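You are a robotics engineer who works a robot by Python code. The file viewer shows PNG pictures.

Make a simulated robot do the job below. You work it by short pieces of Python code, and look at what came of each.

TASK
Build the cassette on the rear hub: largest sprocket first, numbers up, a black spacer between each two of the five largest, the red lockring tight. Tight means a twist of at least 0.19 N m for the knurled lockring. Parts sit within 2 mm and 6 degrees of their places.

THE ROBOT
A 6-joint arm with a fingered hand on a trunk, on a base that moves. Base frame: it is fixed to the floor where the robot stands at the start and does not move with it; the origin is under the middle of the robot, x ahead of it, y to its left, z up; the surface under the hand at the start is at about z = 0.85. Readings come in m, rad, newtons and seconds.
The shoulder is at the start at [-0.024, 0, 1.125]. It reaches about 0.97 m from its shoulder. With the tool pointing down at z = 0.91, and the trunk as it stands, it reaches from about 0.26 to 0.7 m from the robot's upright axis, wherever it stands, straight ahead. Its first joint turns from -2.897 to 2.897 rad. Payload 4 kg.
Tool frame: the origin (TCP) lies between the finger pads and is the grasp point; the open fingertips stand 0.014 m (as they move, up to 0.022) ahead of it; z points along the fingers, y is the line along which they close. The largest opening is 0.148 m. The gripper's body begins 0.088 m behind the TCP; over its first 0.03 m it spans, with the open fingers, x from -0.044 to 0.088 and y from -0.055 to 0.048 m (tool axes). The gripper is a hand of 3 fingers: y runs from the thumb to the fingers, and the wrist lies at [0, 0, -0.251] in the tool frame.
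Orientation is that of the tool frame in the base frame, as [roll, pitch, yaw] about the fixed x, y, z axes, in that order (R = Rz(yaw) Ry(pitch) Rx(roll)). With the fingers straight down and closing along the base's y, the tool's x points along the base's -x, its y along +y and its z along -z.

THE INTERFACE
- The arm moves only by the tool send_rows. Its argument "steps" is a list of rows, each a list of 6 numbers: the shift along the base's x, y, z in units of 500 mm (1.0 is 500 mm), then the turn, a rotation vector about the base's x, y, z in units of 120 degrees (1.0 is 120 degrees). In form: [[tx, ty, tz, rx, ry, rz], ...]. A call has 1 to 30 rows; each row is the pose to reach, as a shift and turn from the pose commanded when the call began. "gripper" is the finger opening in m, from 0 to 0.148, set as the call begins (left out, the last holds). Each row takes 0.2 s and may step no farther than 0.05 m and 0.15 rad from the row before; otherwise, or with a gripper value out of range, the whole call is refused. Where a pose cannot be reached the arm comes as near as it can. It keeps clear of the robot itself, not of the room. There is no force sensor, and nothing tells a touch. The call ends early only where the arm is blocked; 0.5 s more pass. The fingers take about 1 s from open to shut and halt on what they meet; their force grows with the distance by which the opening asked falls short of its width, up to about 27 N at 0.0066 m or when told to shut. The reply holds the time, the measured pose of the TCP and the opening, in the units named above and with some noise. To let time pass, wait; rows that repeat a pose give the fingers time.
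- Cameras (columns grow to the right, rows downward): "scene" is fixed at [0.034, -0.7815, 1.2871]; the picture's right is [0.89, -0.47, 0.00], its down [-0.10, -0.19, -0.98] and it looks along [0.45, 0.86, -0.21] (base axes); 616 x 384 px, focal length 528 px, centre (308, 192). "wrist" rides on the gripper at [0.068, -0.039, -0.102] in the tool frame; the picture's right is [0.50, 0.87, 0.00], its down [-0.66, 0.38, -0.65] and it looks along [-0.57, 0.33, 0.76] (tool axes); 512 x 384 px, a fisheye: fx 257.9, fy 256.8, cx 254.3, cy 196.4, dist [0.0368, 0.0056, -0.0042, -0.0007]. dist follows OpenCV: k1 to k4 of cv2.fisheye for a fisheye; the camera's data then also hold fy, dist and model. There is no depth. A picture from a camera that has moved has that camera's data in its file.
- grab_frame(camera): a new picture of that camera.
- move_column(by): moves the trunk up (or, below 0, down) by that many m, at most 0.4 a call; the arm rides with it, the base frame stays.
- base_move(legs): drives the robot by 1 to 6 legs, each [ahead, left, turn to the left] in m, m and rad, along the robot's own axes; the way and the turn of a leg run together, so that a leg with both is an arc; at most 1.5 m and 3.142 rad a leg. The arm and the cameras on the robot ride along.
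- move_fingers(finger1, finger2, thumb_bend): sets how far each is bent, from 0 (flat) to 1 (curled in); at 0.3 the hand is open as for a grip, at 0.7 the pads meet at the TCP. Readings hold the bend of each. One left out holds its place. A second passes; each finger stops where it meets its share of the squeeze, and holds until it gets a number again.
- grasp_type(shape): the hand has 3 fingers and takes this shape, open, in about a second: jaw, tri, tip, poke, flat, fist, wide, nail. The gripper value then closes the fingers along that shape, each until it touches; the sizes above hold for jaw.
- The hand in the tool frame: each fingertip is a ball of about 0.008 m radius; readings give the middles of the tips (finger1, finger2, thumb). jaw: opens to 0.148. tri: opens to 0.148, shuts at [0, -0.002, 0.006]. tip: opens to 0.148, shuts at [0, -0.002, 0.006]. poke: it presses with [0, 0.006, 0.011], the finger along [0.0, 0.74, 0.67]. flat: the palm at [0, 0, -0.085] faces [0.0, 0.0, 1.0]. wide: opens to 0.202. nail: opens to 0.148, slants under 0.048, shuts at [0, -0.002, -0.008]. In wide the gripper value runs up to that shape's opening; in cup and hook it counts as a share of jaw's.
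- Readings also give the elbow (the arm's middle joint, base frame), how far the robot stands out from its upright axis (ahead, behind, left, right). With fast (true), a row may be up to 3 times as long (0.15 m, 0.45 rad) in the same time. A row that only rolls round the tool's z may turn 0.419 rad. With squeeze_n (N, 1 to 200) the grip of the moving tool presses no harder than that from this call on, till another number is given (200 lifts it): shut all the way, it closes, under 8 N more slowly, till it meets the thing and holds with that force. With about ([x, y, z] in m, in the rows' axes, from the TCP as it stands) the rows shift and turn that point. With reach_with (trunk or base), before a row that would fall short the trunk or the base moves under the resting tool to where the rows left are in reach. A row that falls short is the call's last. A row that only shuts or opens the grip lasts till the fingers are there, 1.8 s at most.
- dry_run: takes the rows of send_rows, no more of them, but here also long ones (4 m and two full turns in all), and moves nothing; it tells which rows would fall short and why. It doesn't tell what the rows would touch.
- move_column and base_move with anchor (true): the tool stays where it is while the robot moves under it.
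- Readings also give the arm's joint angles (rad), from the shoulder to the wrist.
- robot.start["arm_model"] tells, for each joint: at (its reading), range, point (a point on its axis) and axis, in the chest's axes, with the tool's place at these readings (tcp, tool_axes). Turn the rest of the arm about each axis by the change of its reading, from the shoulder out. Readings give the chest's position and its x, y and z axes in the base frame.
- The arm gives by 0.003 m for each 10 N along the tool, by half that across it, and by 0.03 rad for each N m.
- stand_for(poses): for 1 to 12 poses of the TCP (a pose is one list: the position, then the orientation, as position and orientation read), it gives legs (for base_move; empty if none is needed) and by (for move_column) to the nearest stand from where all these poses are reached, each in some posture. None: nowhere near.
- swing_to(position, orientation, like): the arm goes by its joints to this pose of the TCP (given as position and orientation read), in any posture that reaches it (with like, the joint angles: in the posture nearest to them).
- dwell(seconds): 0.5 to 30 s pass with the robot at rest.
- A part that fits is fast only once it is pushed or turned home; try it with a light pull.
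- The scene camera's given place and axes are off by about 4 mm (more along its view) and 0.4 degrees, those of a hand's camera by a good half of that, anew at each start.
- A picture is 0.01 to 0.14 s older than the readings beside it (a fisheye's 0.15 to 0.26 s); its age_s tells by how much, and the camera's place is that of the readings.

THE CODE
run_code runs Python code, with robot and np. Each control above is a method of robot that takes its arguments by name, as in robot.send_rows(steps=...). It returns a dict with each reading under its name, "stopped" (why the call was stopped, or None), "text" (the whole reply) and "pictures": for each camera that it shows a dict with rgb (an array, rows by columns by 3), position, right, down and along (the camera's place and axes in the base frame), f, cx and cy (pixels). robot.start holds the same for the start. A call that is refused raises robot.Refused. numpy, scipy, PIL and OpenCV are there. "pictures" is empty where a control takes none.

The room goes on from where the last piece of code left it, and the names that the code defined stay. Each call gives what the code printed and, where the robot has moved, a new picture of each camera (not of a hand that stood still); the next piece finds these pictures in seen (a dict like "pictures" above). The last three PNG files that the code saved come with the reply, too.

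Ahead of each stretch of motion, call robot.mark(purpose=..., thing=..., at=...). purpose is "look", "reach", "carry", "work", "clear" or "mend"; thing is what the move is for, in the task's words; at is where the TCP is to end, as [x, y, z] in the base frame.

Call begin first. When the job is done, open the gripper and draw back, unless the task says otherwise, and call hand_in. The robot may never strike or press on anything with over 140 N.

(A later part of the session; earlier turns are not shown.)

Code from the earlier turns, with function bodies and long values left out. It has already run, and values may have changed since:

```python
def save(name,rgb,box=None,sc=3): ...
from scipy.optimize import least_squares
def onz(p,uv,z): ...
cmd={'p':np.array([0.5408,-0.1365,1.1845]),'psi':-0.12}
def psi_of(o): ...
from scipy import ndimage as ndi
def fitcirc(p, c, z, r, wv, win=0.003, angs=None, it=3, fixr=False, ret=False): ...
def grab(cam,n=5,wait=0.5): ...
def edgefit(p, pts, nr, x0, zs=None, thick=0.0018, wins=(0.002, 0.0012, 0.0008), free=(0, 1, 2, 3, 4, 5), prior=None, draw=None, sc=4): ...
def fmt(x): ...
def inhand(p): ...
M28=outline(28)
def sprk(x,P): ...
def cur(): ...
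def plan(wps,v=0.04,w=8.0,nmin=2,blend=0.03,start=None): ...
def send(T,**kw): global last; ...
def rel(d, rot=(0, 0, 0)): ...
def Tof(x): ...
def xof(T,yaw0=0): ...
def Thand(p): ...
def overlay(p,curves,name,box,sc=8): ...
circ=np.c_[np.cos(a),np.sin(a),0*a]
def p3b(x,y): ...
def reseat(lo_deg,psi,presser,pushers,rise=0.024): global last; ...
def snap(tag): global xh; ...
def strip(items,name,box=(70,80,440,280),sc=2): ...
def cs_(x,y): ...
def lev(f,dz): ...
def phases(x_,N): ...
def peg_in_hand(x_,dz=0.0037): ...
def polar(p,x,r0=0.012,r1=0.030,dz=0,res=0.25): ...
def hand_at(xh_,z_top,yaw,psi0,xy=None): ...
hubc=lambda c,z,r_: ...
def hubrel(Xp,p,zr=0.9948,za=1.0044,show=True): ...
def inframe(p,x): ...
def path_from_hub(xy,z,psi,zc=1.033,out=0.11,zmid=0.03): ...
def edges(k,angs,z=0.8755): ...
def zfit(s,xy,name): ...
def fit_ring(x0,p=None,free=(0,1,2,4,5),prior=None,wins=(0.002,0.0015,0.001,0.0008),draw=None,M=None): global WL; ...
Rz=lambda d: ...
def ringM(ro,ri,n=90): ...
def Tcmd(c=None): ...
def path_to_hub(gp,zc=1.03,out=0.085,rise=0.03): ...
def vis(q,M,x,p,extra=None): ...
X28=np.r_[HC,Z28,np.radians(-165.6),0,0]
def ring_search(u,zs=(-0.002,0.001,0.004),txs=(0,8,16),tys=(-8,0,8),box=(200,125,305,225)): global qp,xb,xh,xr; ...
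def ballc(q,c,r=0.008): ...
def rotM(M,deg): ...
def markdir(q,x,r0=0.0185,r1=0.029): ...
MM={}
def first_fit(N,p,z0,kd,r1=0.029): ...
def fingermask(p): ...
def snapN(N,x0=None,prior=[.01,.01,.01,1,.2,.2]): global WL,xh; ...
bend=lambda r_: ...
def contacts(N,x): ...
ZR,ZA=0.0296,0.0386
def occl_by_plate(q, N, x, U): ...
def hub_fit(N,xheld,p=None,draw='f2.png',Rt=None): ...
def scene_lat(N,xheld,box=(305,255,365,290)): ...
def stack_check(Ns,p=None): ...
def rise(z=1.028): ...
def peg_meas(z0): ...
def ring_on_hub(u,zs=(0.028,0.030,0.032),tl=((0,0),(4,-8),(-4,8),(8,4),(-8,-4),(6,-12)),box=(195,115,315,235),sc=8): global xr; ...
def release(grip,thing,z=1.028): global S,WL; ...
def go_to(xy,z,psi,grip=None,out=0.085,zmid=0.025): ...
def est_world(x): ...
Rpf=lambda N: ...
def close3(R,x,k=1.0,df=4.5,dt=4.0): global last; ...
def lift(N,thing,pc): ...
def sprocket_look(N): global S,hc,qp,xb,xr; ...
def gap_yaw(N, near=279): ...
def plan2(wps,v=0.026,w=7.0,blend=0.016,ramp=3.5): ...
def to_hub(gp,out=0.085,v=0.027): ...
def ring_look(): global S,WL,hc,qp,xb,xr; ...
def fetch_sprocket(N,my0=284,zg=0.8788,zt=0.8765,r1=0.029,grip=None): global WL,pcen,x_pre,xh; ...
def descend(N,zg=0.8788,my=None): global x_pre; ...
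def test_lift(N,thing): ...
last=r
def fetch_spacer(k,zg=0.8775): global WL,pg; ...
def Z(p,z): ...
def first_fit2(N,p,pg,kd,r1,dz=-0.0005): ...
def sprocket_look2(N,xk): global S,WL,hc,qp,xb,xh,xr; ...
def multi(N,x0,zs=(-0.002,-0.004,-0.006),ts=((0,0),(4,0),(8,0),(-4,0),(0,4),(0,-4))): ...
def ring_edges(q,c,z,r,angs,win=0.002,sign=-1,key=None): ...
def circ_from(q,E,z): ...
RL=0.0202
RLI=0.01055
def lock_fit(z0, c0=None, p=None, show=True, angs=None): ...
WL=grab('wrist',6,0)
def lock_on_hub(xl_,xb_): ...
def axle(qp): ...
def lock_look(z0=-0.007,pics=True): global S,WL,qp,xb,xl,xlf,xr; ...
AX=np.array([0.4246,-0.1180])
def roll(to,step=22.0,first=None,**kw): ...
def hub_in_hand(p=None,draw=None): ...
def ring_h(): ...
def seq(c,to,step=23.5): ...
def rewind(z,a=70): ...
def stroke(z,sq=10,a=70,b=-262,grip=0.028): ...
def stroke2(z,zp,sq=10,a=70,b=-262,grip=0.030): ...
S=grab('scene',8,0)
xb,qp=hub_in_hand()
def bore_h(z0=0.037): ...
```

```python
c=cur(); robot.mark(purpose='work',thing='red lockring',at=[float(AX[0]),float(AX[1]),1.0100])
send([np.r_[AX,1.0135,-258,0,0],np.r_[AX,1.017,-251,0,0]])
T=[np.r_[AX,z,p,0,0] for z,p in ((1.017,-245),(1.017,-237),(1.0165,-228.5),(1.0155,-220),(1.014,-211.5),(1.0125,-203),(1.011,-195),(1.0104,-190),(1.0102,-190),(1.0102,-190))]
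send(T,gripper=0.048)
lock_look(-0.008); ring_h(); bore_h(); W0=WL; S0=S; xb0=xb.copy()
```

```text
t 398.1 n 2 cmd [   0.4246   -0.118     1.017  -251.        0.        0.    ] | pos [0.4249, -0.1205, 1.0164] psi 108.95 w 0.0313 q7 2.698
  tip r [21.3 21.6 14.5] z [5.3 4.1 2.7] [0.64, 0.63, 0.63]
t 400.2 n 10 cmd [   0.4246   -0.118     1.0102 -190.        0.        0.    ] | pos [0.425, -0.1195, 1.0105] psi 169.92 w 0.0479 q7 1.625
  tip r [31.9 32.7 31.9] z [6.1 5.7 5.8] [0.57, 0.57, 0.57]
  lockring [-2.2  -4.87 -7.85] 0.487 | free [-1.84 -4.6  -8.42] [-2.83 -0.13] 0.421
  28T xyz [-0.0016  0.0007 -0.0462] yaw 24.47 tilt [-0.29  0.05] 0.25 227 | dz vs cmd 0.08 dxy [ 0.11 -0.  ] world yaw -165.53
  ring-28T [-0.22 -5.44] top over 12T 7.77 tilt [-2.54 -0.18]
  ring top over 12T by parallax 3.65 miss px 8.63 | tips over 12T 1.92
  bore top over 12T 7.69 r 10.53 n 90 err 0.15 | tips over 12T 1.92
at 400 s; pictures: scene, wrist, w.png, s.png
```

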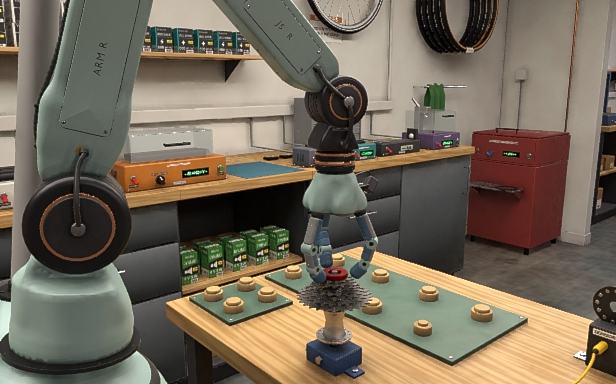

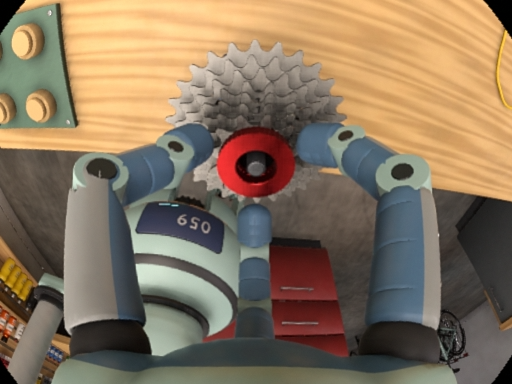

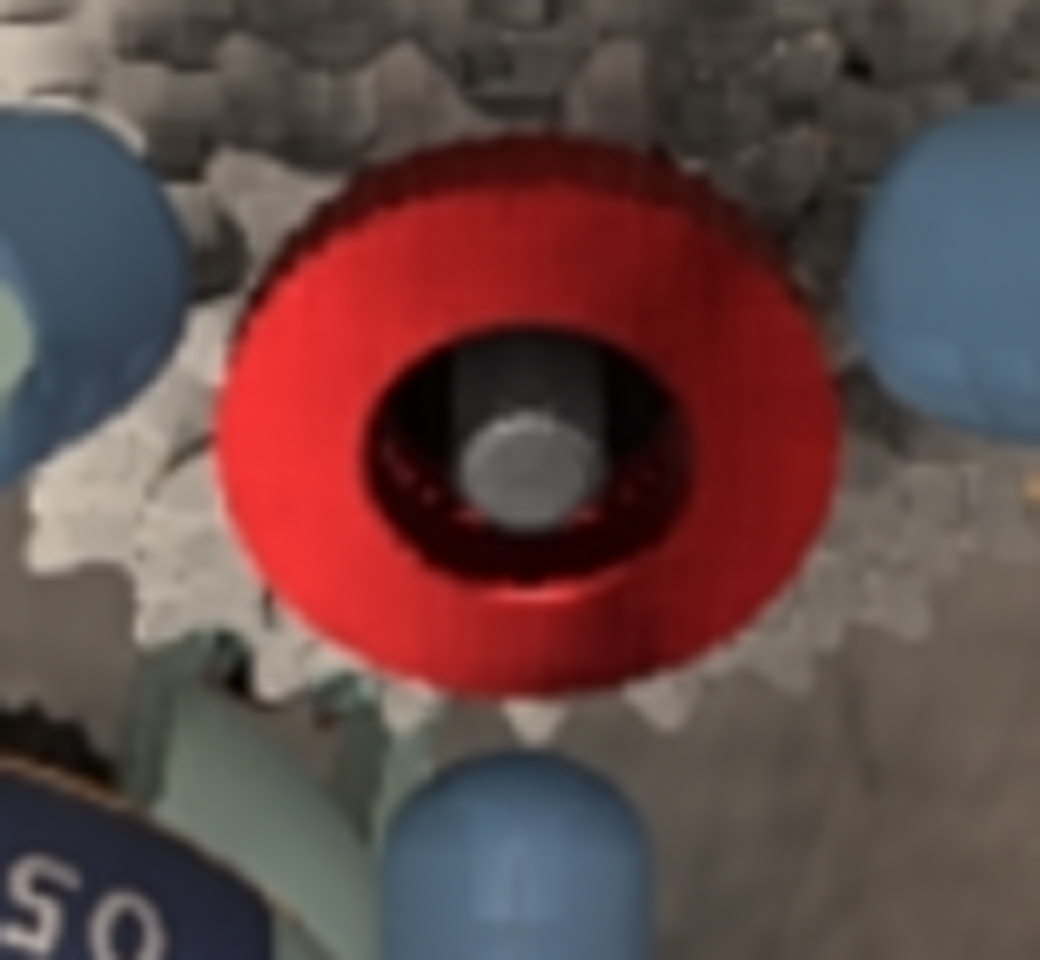

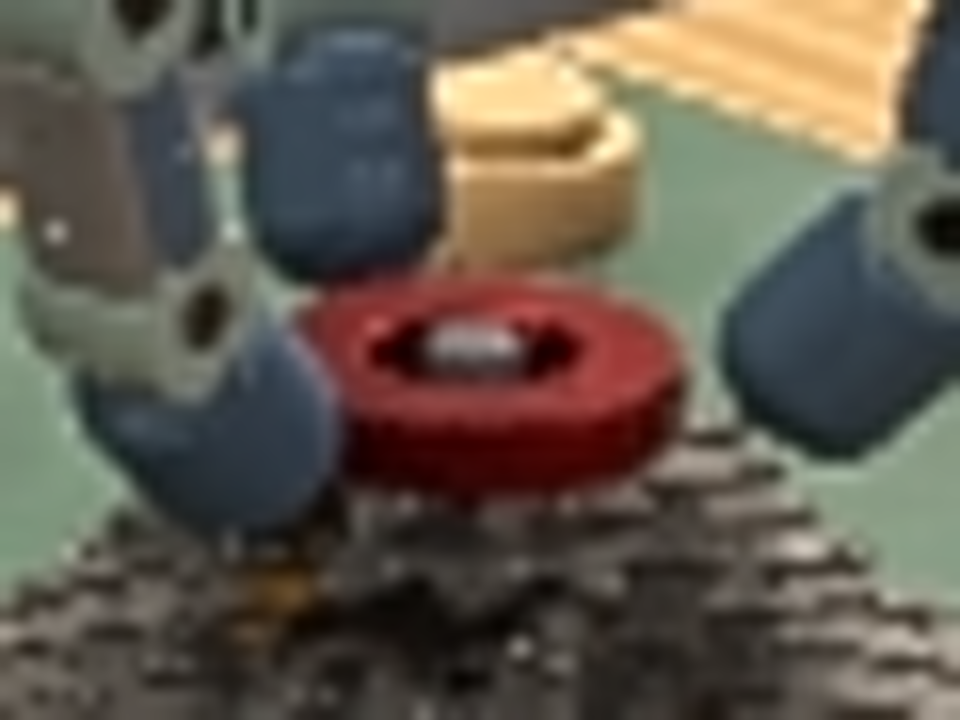

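```python
xl,xlf=lock_fit(-0.008,c0=[-0.0015,0.0008]); lock_on_hub(xl,xb); ring_h()
q=inhand(WL)
Eb,_=ring_edges(q,xl,xl[2]-0.007,RL,np.arange(180,241,3.),0.0015,-1,key=lambda v:v[...,0]/(v.sum(-1)+10))
for th in (0.005,0.006,0.007,0.008):
    P=onz(q,Eb,xl[2]-th)[:,:2]; print(th,(np.median(np.hypot(*(P-xl[:2]).T))-RL)*1e3)
c2=axle(qp)
overlay(qp,[(circ*RL+[c2[0],c2[1],0.030],(0,255,0)),(circ*RL+[c2[0],c2[1],0.0378],(0,255,255)),(sprk(np.array([c2[0],c2[1],0.030,np.radians(192-cmd['psi']),0,0]),np.c_[MM[12][0],0*MM[12][0][:,0]]),(255,255,0))],'o.png',np.array([200,105,315,210]),9)
S=grab('scene',16,0); im=(np.clip(S['rgb'].astype(np.float32)/255,0,1)**0.6*255).astype(np.uint8); save('s.png',im,(312,260,358,292),22)
```

```text
lockring [-1.92  0.26 -8.2 ] 0.089 | free [-2.06  0.19 -7.96] [-0.4   0.29] 0.093
  ring-28T [-0.3  -0.59] top over 12T 8.02 tilt [ 0.29 -0.05]
  ring top over 12T by parallax 7.65 miss px 0.24 | tips over 12T 1.92
0.005 0.5501325009020681
0.006 0.08516546107887463
0.007 -0.36762062054561395
0.008 -0.8419076415673576
  axle [-0.14 -0.35] 4.45 0.09
at 400 s; pictures: o.png, s.png
```

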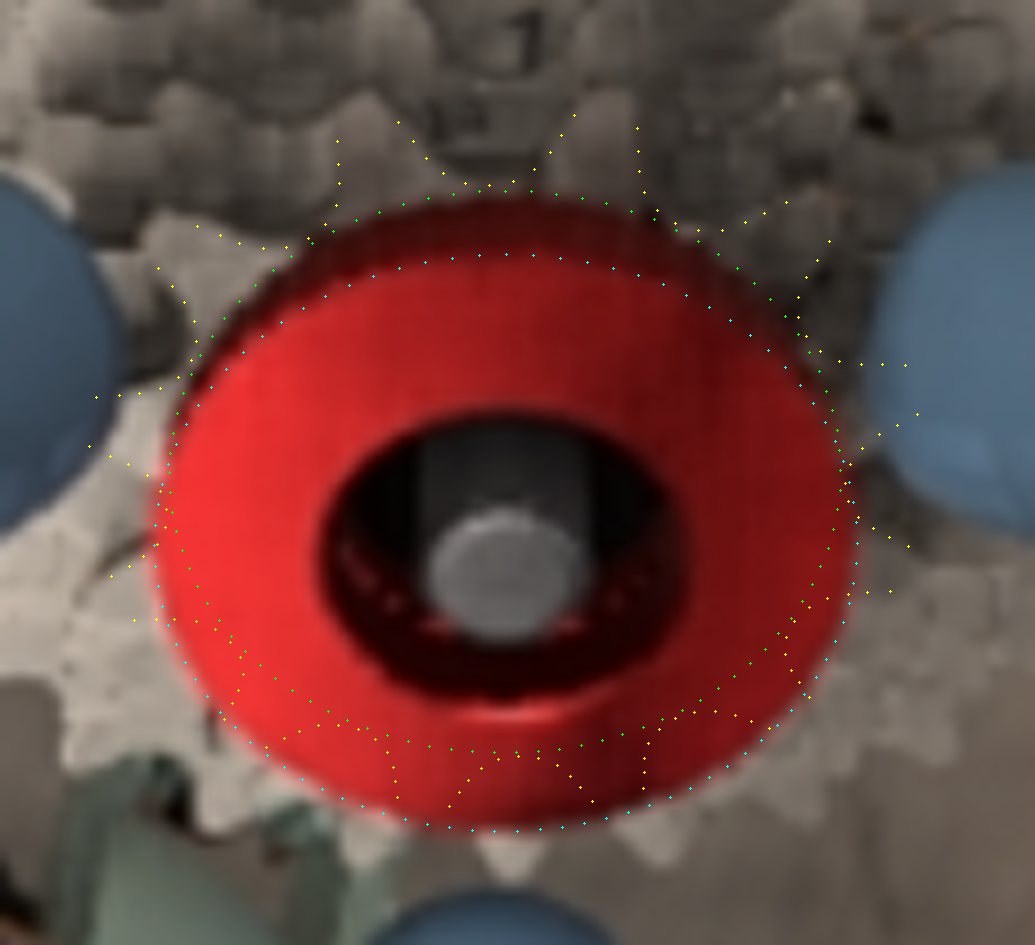

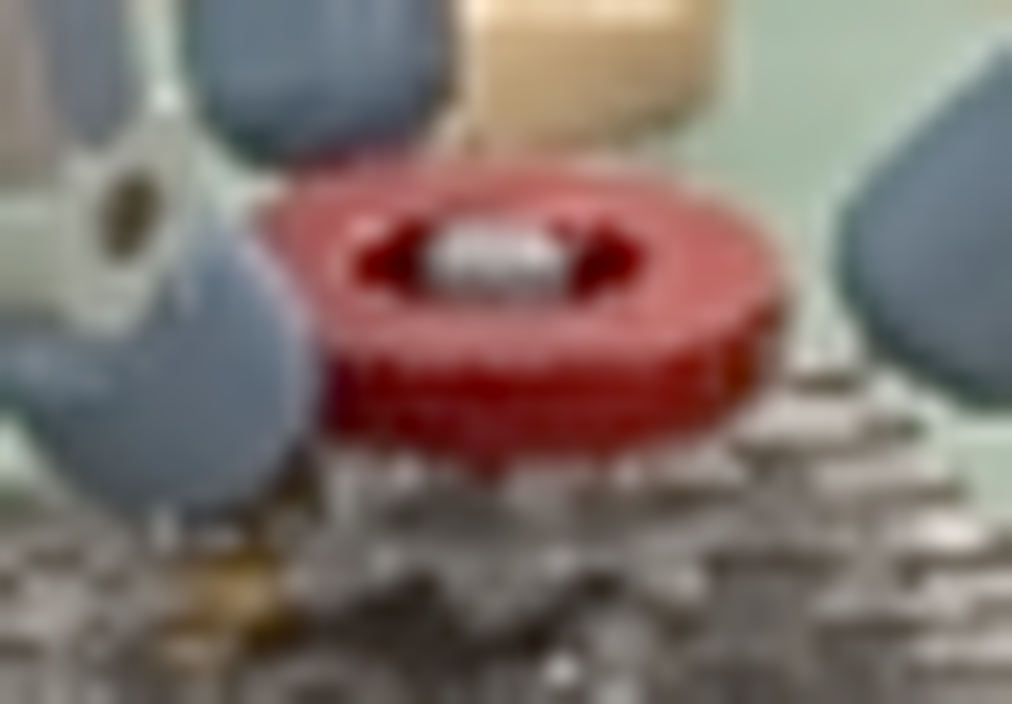

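```python
def tq_look():
    global WL,xb,qp,S
    WL=grab('wrist',6,0); xb,qp=hub_in_hand(); bore_h(0.0376)
    lag=-165.53-(np.degrees(xb[3])+cmd['psi']); print('  lag by camera %.2f deg -> %.2f N m; by readings %.2f deg'%(lag,np.radians(lag)/0.03,(psi_of(last['orientation'])-cmd['psi']+180)%360-180), last['fingertips'])
    save('w.png',WL['rgb'],(190,100,320,230),8)
    S=grab('scene',12,0); im=(np.clip(S['rgb'].astype(np.float32)/255,0,1)**0.6*255).astype(np.uint8); save('s.png',im,(312,260,358,292),22)
g=rel([-0.0012,0.0002,-0.0008]); send([g,g])
p=g+[0,0,-0.003,0,0,0]
send([g,p+[0,0,0.001,-2,0,0],p+[0,0,0,-8,0,0],p+[0,0,0,-15,0,0],p+[0,0,0,-21,0,0],p+[0,0,0,-25,0,0],p+[0,0,0,-25,0,0],p+[0,0,0,-25,0,0]],gripper=0.030,squeeze_n=200)
tq_look()
```

```text
t 400.8 n 2 cmd [   0.4257   -0.1184    1.0094 -190.        0.        0.    ] | pos [0.4272, -0.1185, 1.0102] psi 169.86 w 0.0479 q7 1.627
  tip r [31.9 32.7 31.9] z [6.1 5.7 5.8] [0.57, 0.57, 0.57]
t 403.3 n 8 cmd [   0.4257   -0.1184    1.0064 -215.        0.        0.    ] | pos [0.4252, -0.1183, 1.0116] psi 145.51 w 0.0323 q7 2.051
  tip r [23.5 21.8 18.4] z [5.3 4.6 2.7] [0.63, 0.63, 0.62]
  28T xyz [-0.0018  0.0014 -0.0463] yaw 48.89 tilt [0.06 0.15] 0.2 182 | dz vs cmd -3.81 dxy [-1.07  1.27] world yaw -166.11
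  bore top over 12T 7.37 r 10.53 n 80 err 0.169 | tips over 12T 2.01
  lag by camera 0.58 deg -> 0.34 N m; by readings 0.51 deg [[0.0225, 0.0068, 0.0053], [-0.0167, 0.014, 0.0046], [-0.0002, -0.0184, 0.0027]]
at 403 s; pictures: scene, wrist, w.png, s.png
```

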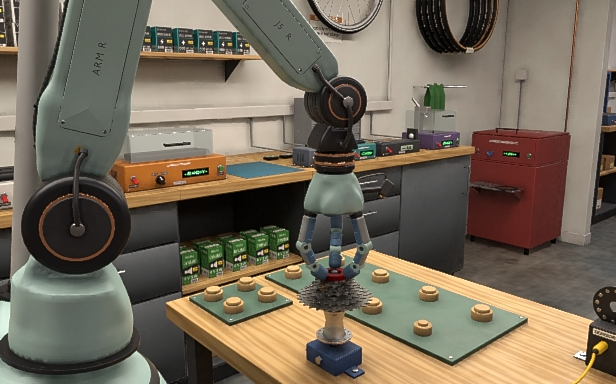

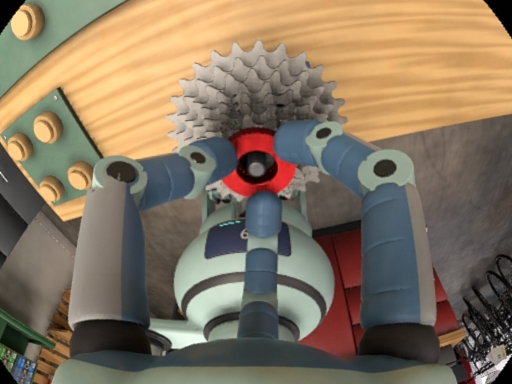

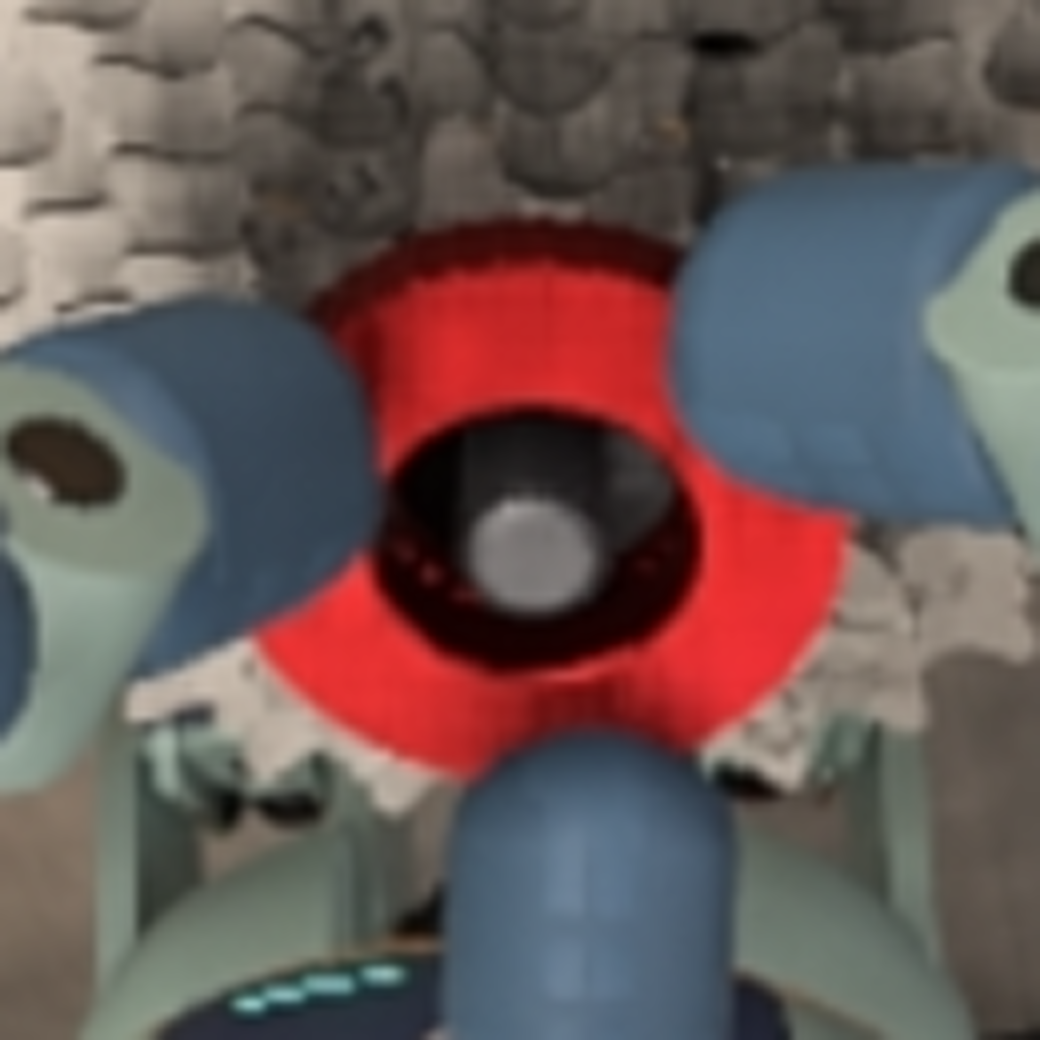

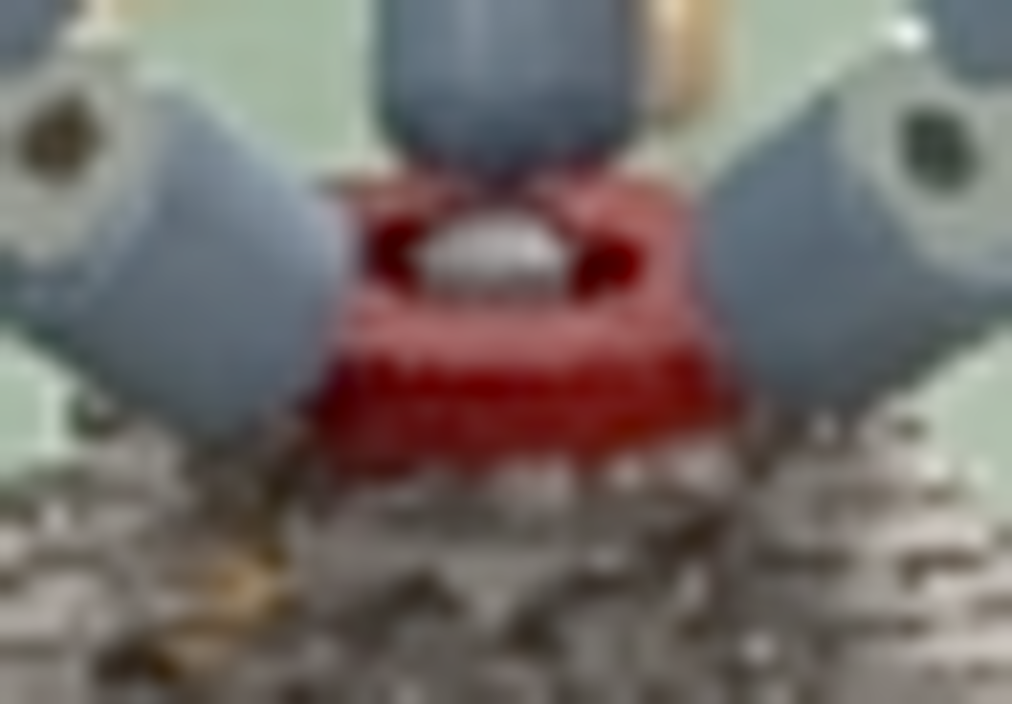

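```python
c=cur(); robot.mark(purpose='work',thing='red lockring',at=[float(c[0]),float(c[1]),1.0015])
send([c+[0,0,-z,-a,0,0] for z,a in ((0.002,1),(0.004,4),(0.005,10),(0.005,17),(0.005,23),(0.005,27),(0.005,27),(0.005,27))])
tq_look()
```

```text
t 405.4 n 8 cmd [   0.4257   -0.1184    1.0014 -242.        0.        0.    ] | pos [0.4214, -0.1141, 1.0088] psi 119.44 w 0.0317 q7 2.519
  tip r [26.  18.2 16.5] z [2.7 3.  2.3] [0.63, 0.67, 0.62]
  28T xyz [ 0.0002  0.0013 -0.0417] yaw 80.59 tilt [ 0.83 -1.53] 0.42 199 | dz vs cmd -4.23 dxy [0.88 1.44] world yaw -161.41
  bore top over 12T 5.52 r 9.83 n 55 err 0.191 | tips over 12T -2.57
  lag by camera -4.12 deg -> -2.40 N m; by readings 1.44 deg [[0.026, 0.0006, 0.0027], [-0.0093, 0.0156, 0.003], [-0.0002, -0.0165, 0.0023]]
at 405 s; pictures: scene, wrist, w.png, s.png
```

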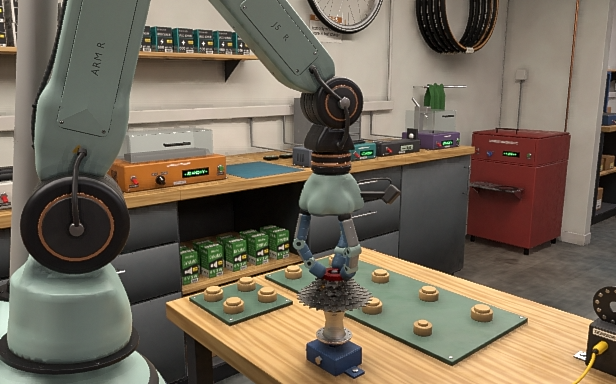

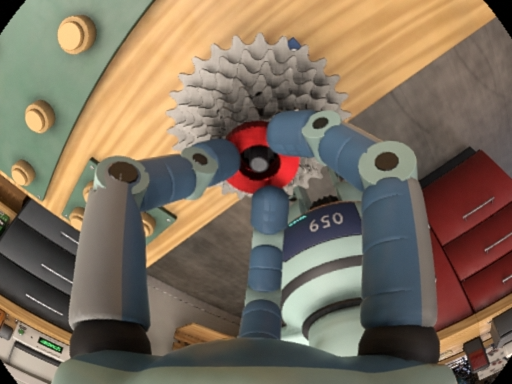

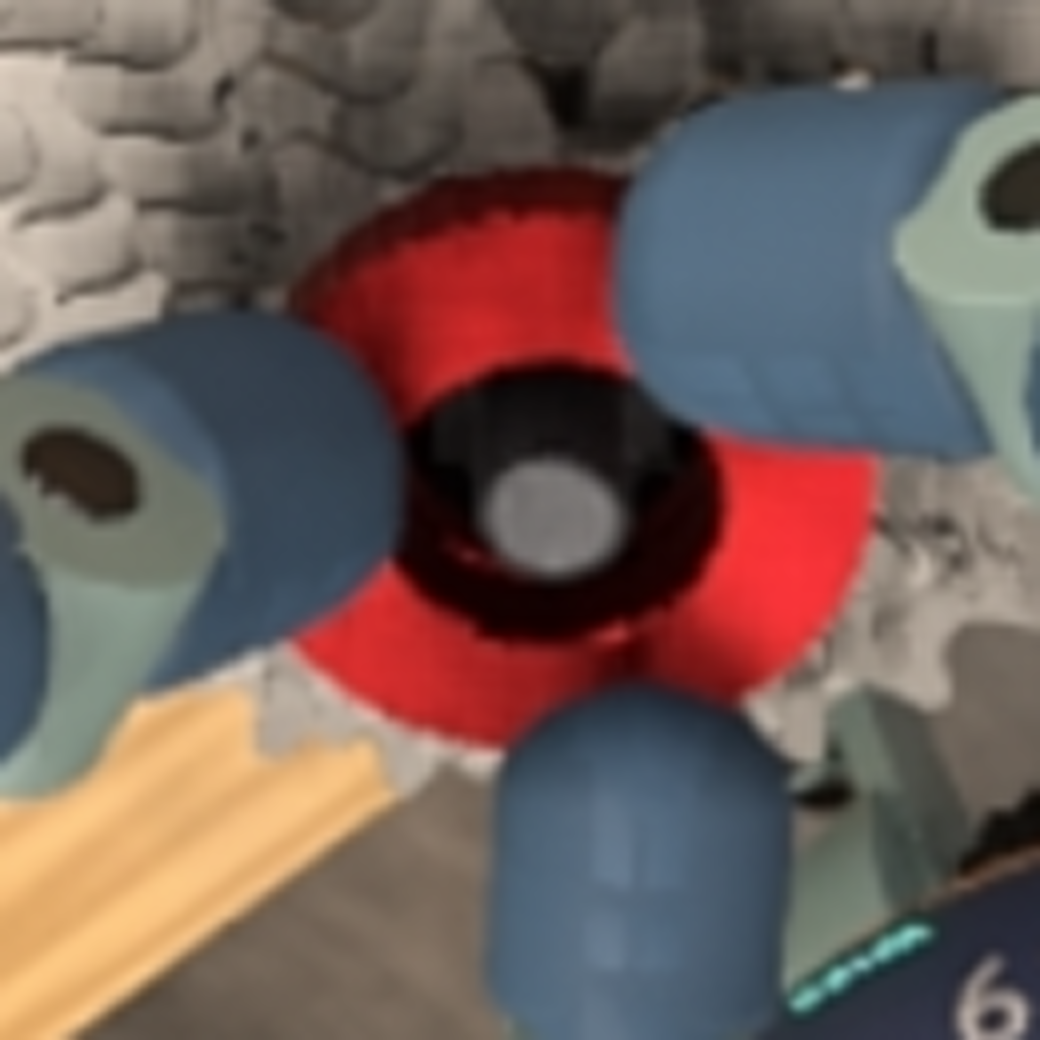

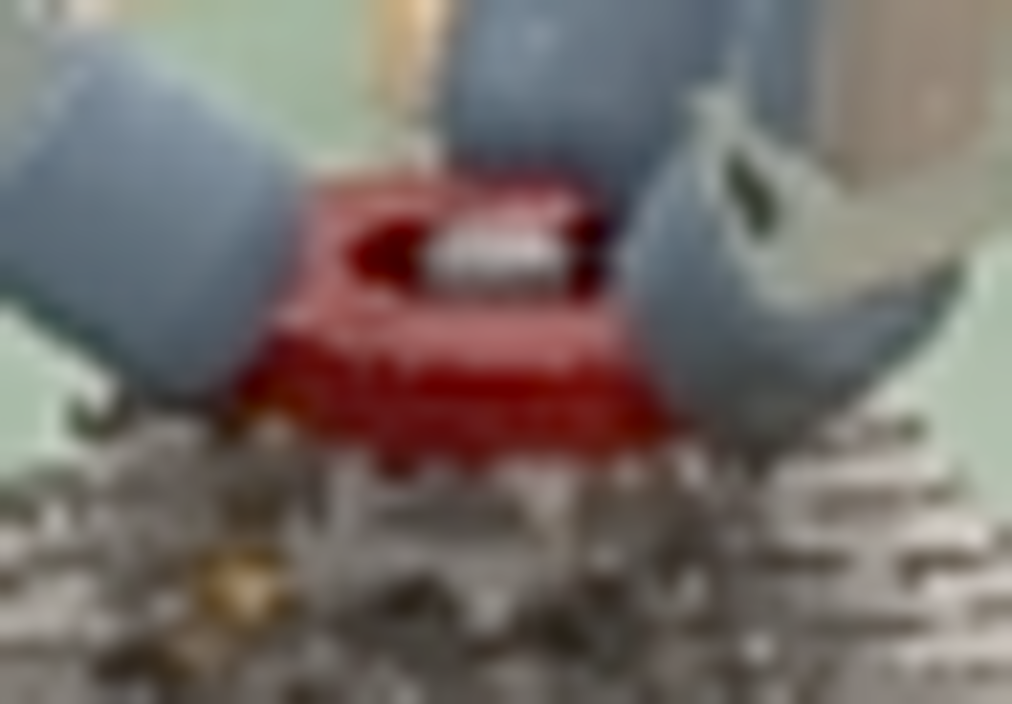

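```python
print(last['text'])
q=inhand(WL); res=[]
x0=xof(np.linalg.inv(Thand(WL))@Tof(X28),np.radians(-165.6-cmd['psi'])); print(fmt(x0))
for dy in (-3,-1.5,0):
  for dx in (-0.002,0,0.002):
    x1=x0+[dx,0,0,np.radians(dy),0,0]
    res.append(edgefit(q,*vis(q,M28,x1,WL),x1,wins=(0.003,0.002,0.0012,0.0008),prior=[.005,.005,.003,.05,.02,.02]))
res.sort(key=lambda r:r[1]); x=res[0][0]; print(fmt(x),res[0][1:], 'lag',-165.7-(np.degrees(x[3])+cmd['psi']))
xb=x; qp=inframe(q,np.r_[x[:3],0,x[4:]]); bore_h(0.0376)
tp=np.array(last['fingertips'])*[-1,1,-1]; Tb=np.linalg.inv(Tof(np.r_[xb[:3],0,xb[4:]])); P=(tp@Tb[:3,:3].T+Tb[:3,3])*1e3; print('tips r',np.hypot(P[:,0],P[:,1]).round(1),'centre over 12T',(P[:,2]-30).round(1))
```

```text
t: 405.4
position: [0.4214, -0.1141, 1.0088]
orientation: [-3.135, -0.004, -1.057]
width: 0.0317
shape: jaw
bend: [0.63, 0.67, 0.62]
fingertips: [[0.026, 0.0006, 0.0027], [-0.0093, 0.0156, 0.003], [-0.0002, -0.0165, 0.0023]]
joint angles: [0.094, 0.005, 0.0, 2.272, 0.021, 0.726, 2.519]
elbow: [0.1663, -0.0889, 1.4901]
joints allow a turn about the tool's z of: [0.349, -5.411]
trunk travel left (down, up): [-0.275, 0.042]
robot x, y, heading: [0.0999, -0.0855, -0.005]
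stands out: [0.417, 0.279, 0.352, 0.26]
chest position: [0.0439, -0.084, 1.1296]
chest axes: [[0.9915, -0.0019, -0.1303], [0.0017, 1.0, -0.0015], [0.1303, 0.0012, 0.9915]]
xyz [-0.0054 -0.0003 -0.0453] yaw 74.97 tilt [ 0.41 -0.33]
xyz [-0.0057  0.0001 -0.0448] yaw 74.86 tilt [ 0.05 -0.18] (np.float64(0.201097607710628), 211) lag 1.4436547372164341
  bore top over 12T 7.51 r 10.66 n 65 err 0.105 | tips over 12T 0.48
tips r [20.1 21.7 17.7] centre over 12T [12.1 11.7 12.5]
at 405 s; pictures: none, as the robot has not moved
```

```python
c=cur(); robot.mark(purpose='clear',thing='red lockring',at=[float(c[0]),float(c[1]),1.085])
send([np.r_[c[:2],1.008,-241,0,0],np.r_[c[:2],1.017,-238,0,0]])
T=plan([np.r_[c[:2],1.085,-238,0,0]],v=0.03); send(list(T)+[T[-1]],gripper=0.09)
WL=grab('wrist',8,0); save('w.png',WL['rgb'],(180,30,330,170),7)
S=grab('scene',16,0); im=(np.clip(S['rgb'].astype(np.float32)/255,0,1)**0.7*255).astype(np.uint8); save('s.png',im,(290,255,380,320),12)
save('sfull.png',S['rgb'],(160,200,560,384),3)
xb,qp=stack_check([(24,0.005),(21,0.010),(18,0.015),(16,0.020),(14,0.025),(12,0.030)]); bore_h(0.0376)
```

```text
t 406.3 n 2 cmd [   0.4257   -0.1184    1.017  -238.        0.        0.    ] | pos [0.4214, -0.1166, 1.0132] psi 122.82 w 0.0277 q7 2.454
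  tip r [24.4 17.6 18.9] z [5.3 2.8 4.8] [0.62, 0.66, 0.63]
t 407.8 n 6 cmd [   0.4257   -0.1184    1.085  -238.        0.        0.    ] | pos [0.4272, -0.1184, 1.0854] psi 122.07 w 0.0893 q7 2.47
  tip r [52.5 52.6 54.1] z [6.4 6.4 6. ] [0.46, 0.46, 0.46]
  28T xyz [-0.0011  0.002  -0.1203] yaw 72.37 tilt [-0.18  0.12] 0.21 301
   24 xyz [0.0004 0.     0.0039] yaw 430.10 tilt [-0.81 -0.32] 0.18 250 key 192.1
   21 xyz [ 0.     -0.0001  0.0112] yaw 429.74 tilt [-0.28 -0.77] 0.2 223 key 191.74
   18 xyz [ 0.     -0.0004  0.015 ] yaw 429.92 tilt [-2.64  2.41] 0.29 193 key 191.92
   16 xyz [0.0001 0.0002 0.0196] yaw 429.94 tilt [-0.16  1.84] 0.28 168 key 191.94
   14 xyz [0.0003 0.0003 0.0249] yaw 429.46 tilt [ 0.29 -1.29] 0.29 153 key 191.46
   12 xyz [-0.0002  0.      0.0322] yaw 430.21 tilt [ 6.27 -8.75] 0.33 128 key 192.21
  bore top over 12T 6.53 r 10.49 n 90 err 0.112 | tips over 12T 76.0
at 408 s; pictures: scene, wrist, s.png, sfull.png, f.png
```

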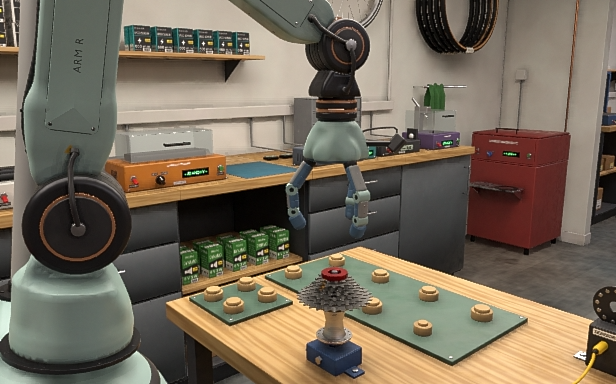

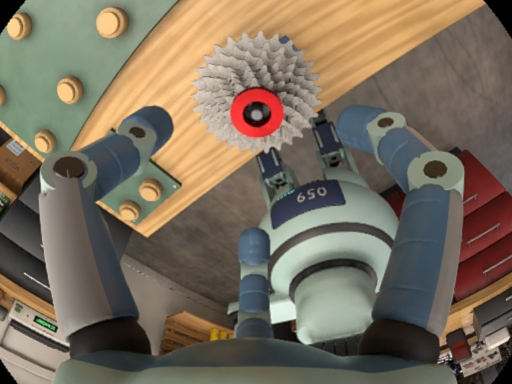

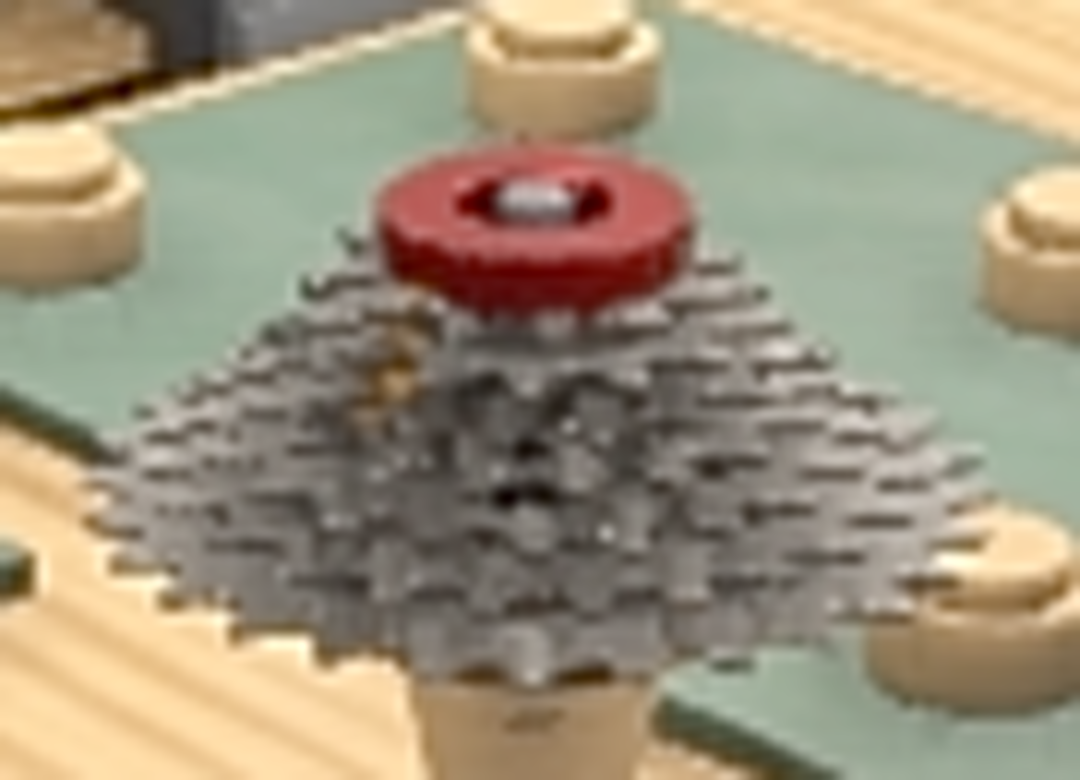

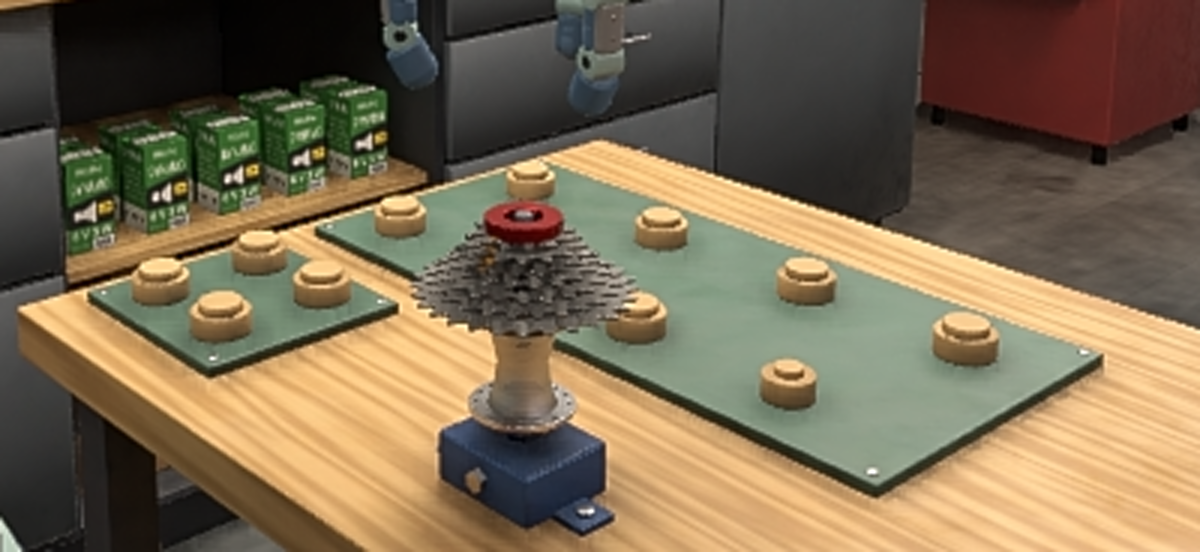

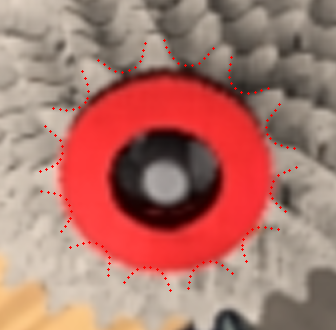

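```python
im=WL['rgb'].astype(np.float32); red=ndi.binary_dilation(ndi.binary_fill_holes((im[...,0]>1.6*im[...,1])&(im[...,0]>1.6*im[...,2])&(np.abs(im[...,1]-im[...,2])<25)),iterations=2)
for N,z in ((12,0.030),(14,0.025),(18,0.015)):
    y0=np.array([0,0,z,np.radians(192-cmd['psi']),0,0])
    M=vis(qp,MM[N],y0,WL,extra=lambda U:~red[U[:,1],U[:,0]])
    y,e,n=edgefit(qp,*M,y0,wins=(0.0012,0.0008),prior=[.001,.001,.003,.05,.03,.03]); print(N,fmt(y),round(e,2),n)
save('w.png',WL['rgb'],(185,25,330,160),7)
a=S0['rgb'][262:285,325:350].astype(np.float32); b=S['rgb'][262:285,325:350].astype(np.float32)
def topedge(v):
    k=(v[...,0]-v[...,1])[:,9:15].mean(1); h=(k.max()+k.min())/2; i=np.argmax(k>h); return i-1+(h-k[i-1])/(k[i]-k[i-1])
print('lockring top edge row, before and after the final twist',topedge(a),topedge(b))
```

```text
12 xyz [0.0005 0.0002 0.0296] yaw 429.50 tilt [ 0.59 -1.1 ] 0.15 51
14 xyz [0.0003 0.0002 0.0245] yaw 429.36 tilt [-1.04 -0.42] 0.2 111
18 xyz [ 0.     -0.0004  0.016 ] yaw 429.62 tilt [-1.54 -0.65] 0.24 174
lockring top edge row, before and after the final twist 4.391999900341034 4.426282078027725
at 408 s; pictures: w.png
```

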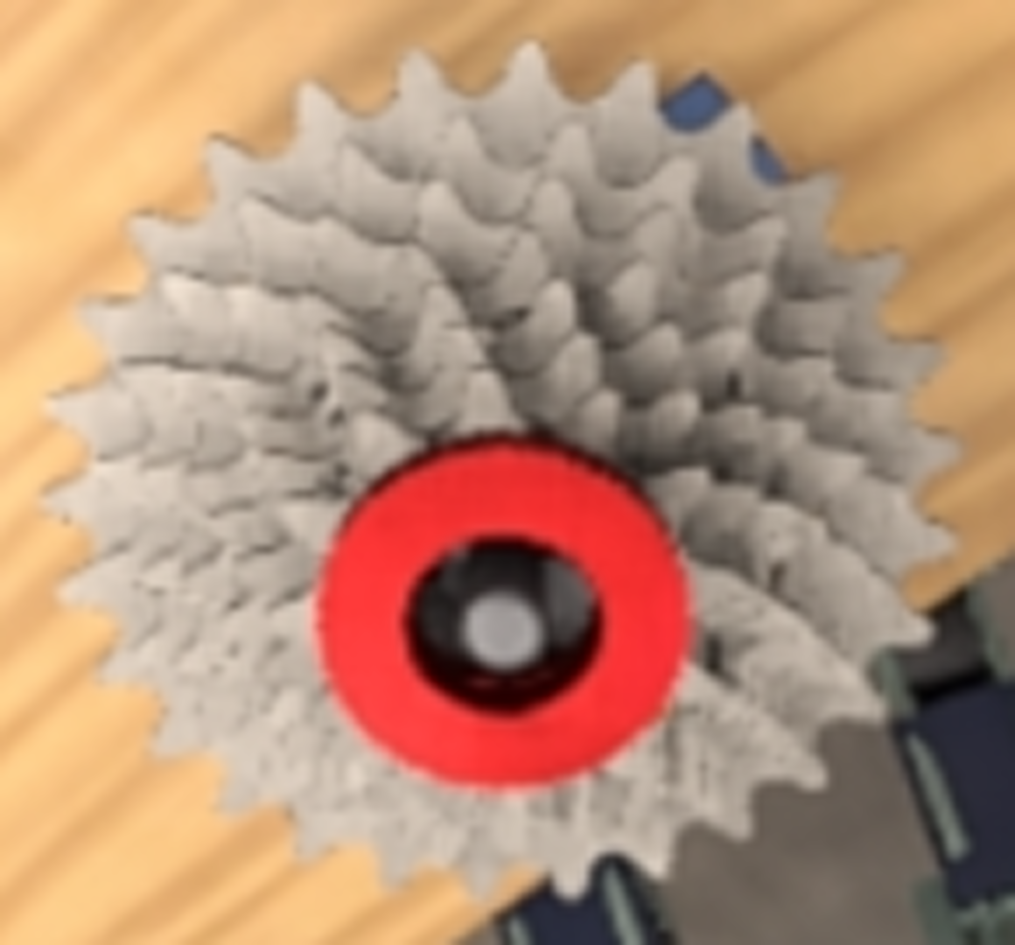

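Request:
hand_in()

```text
Handed in.
```

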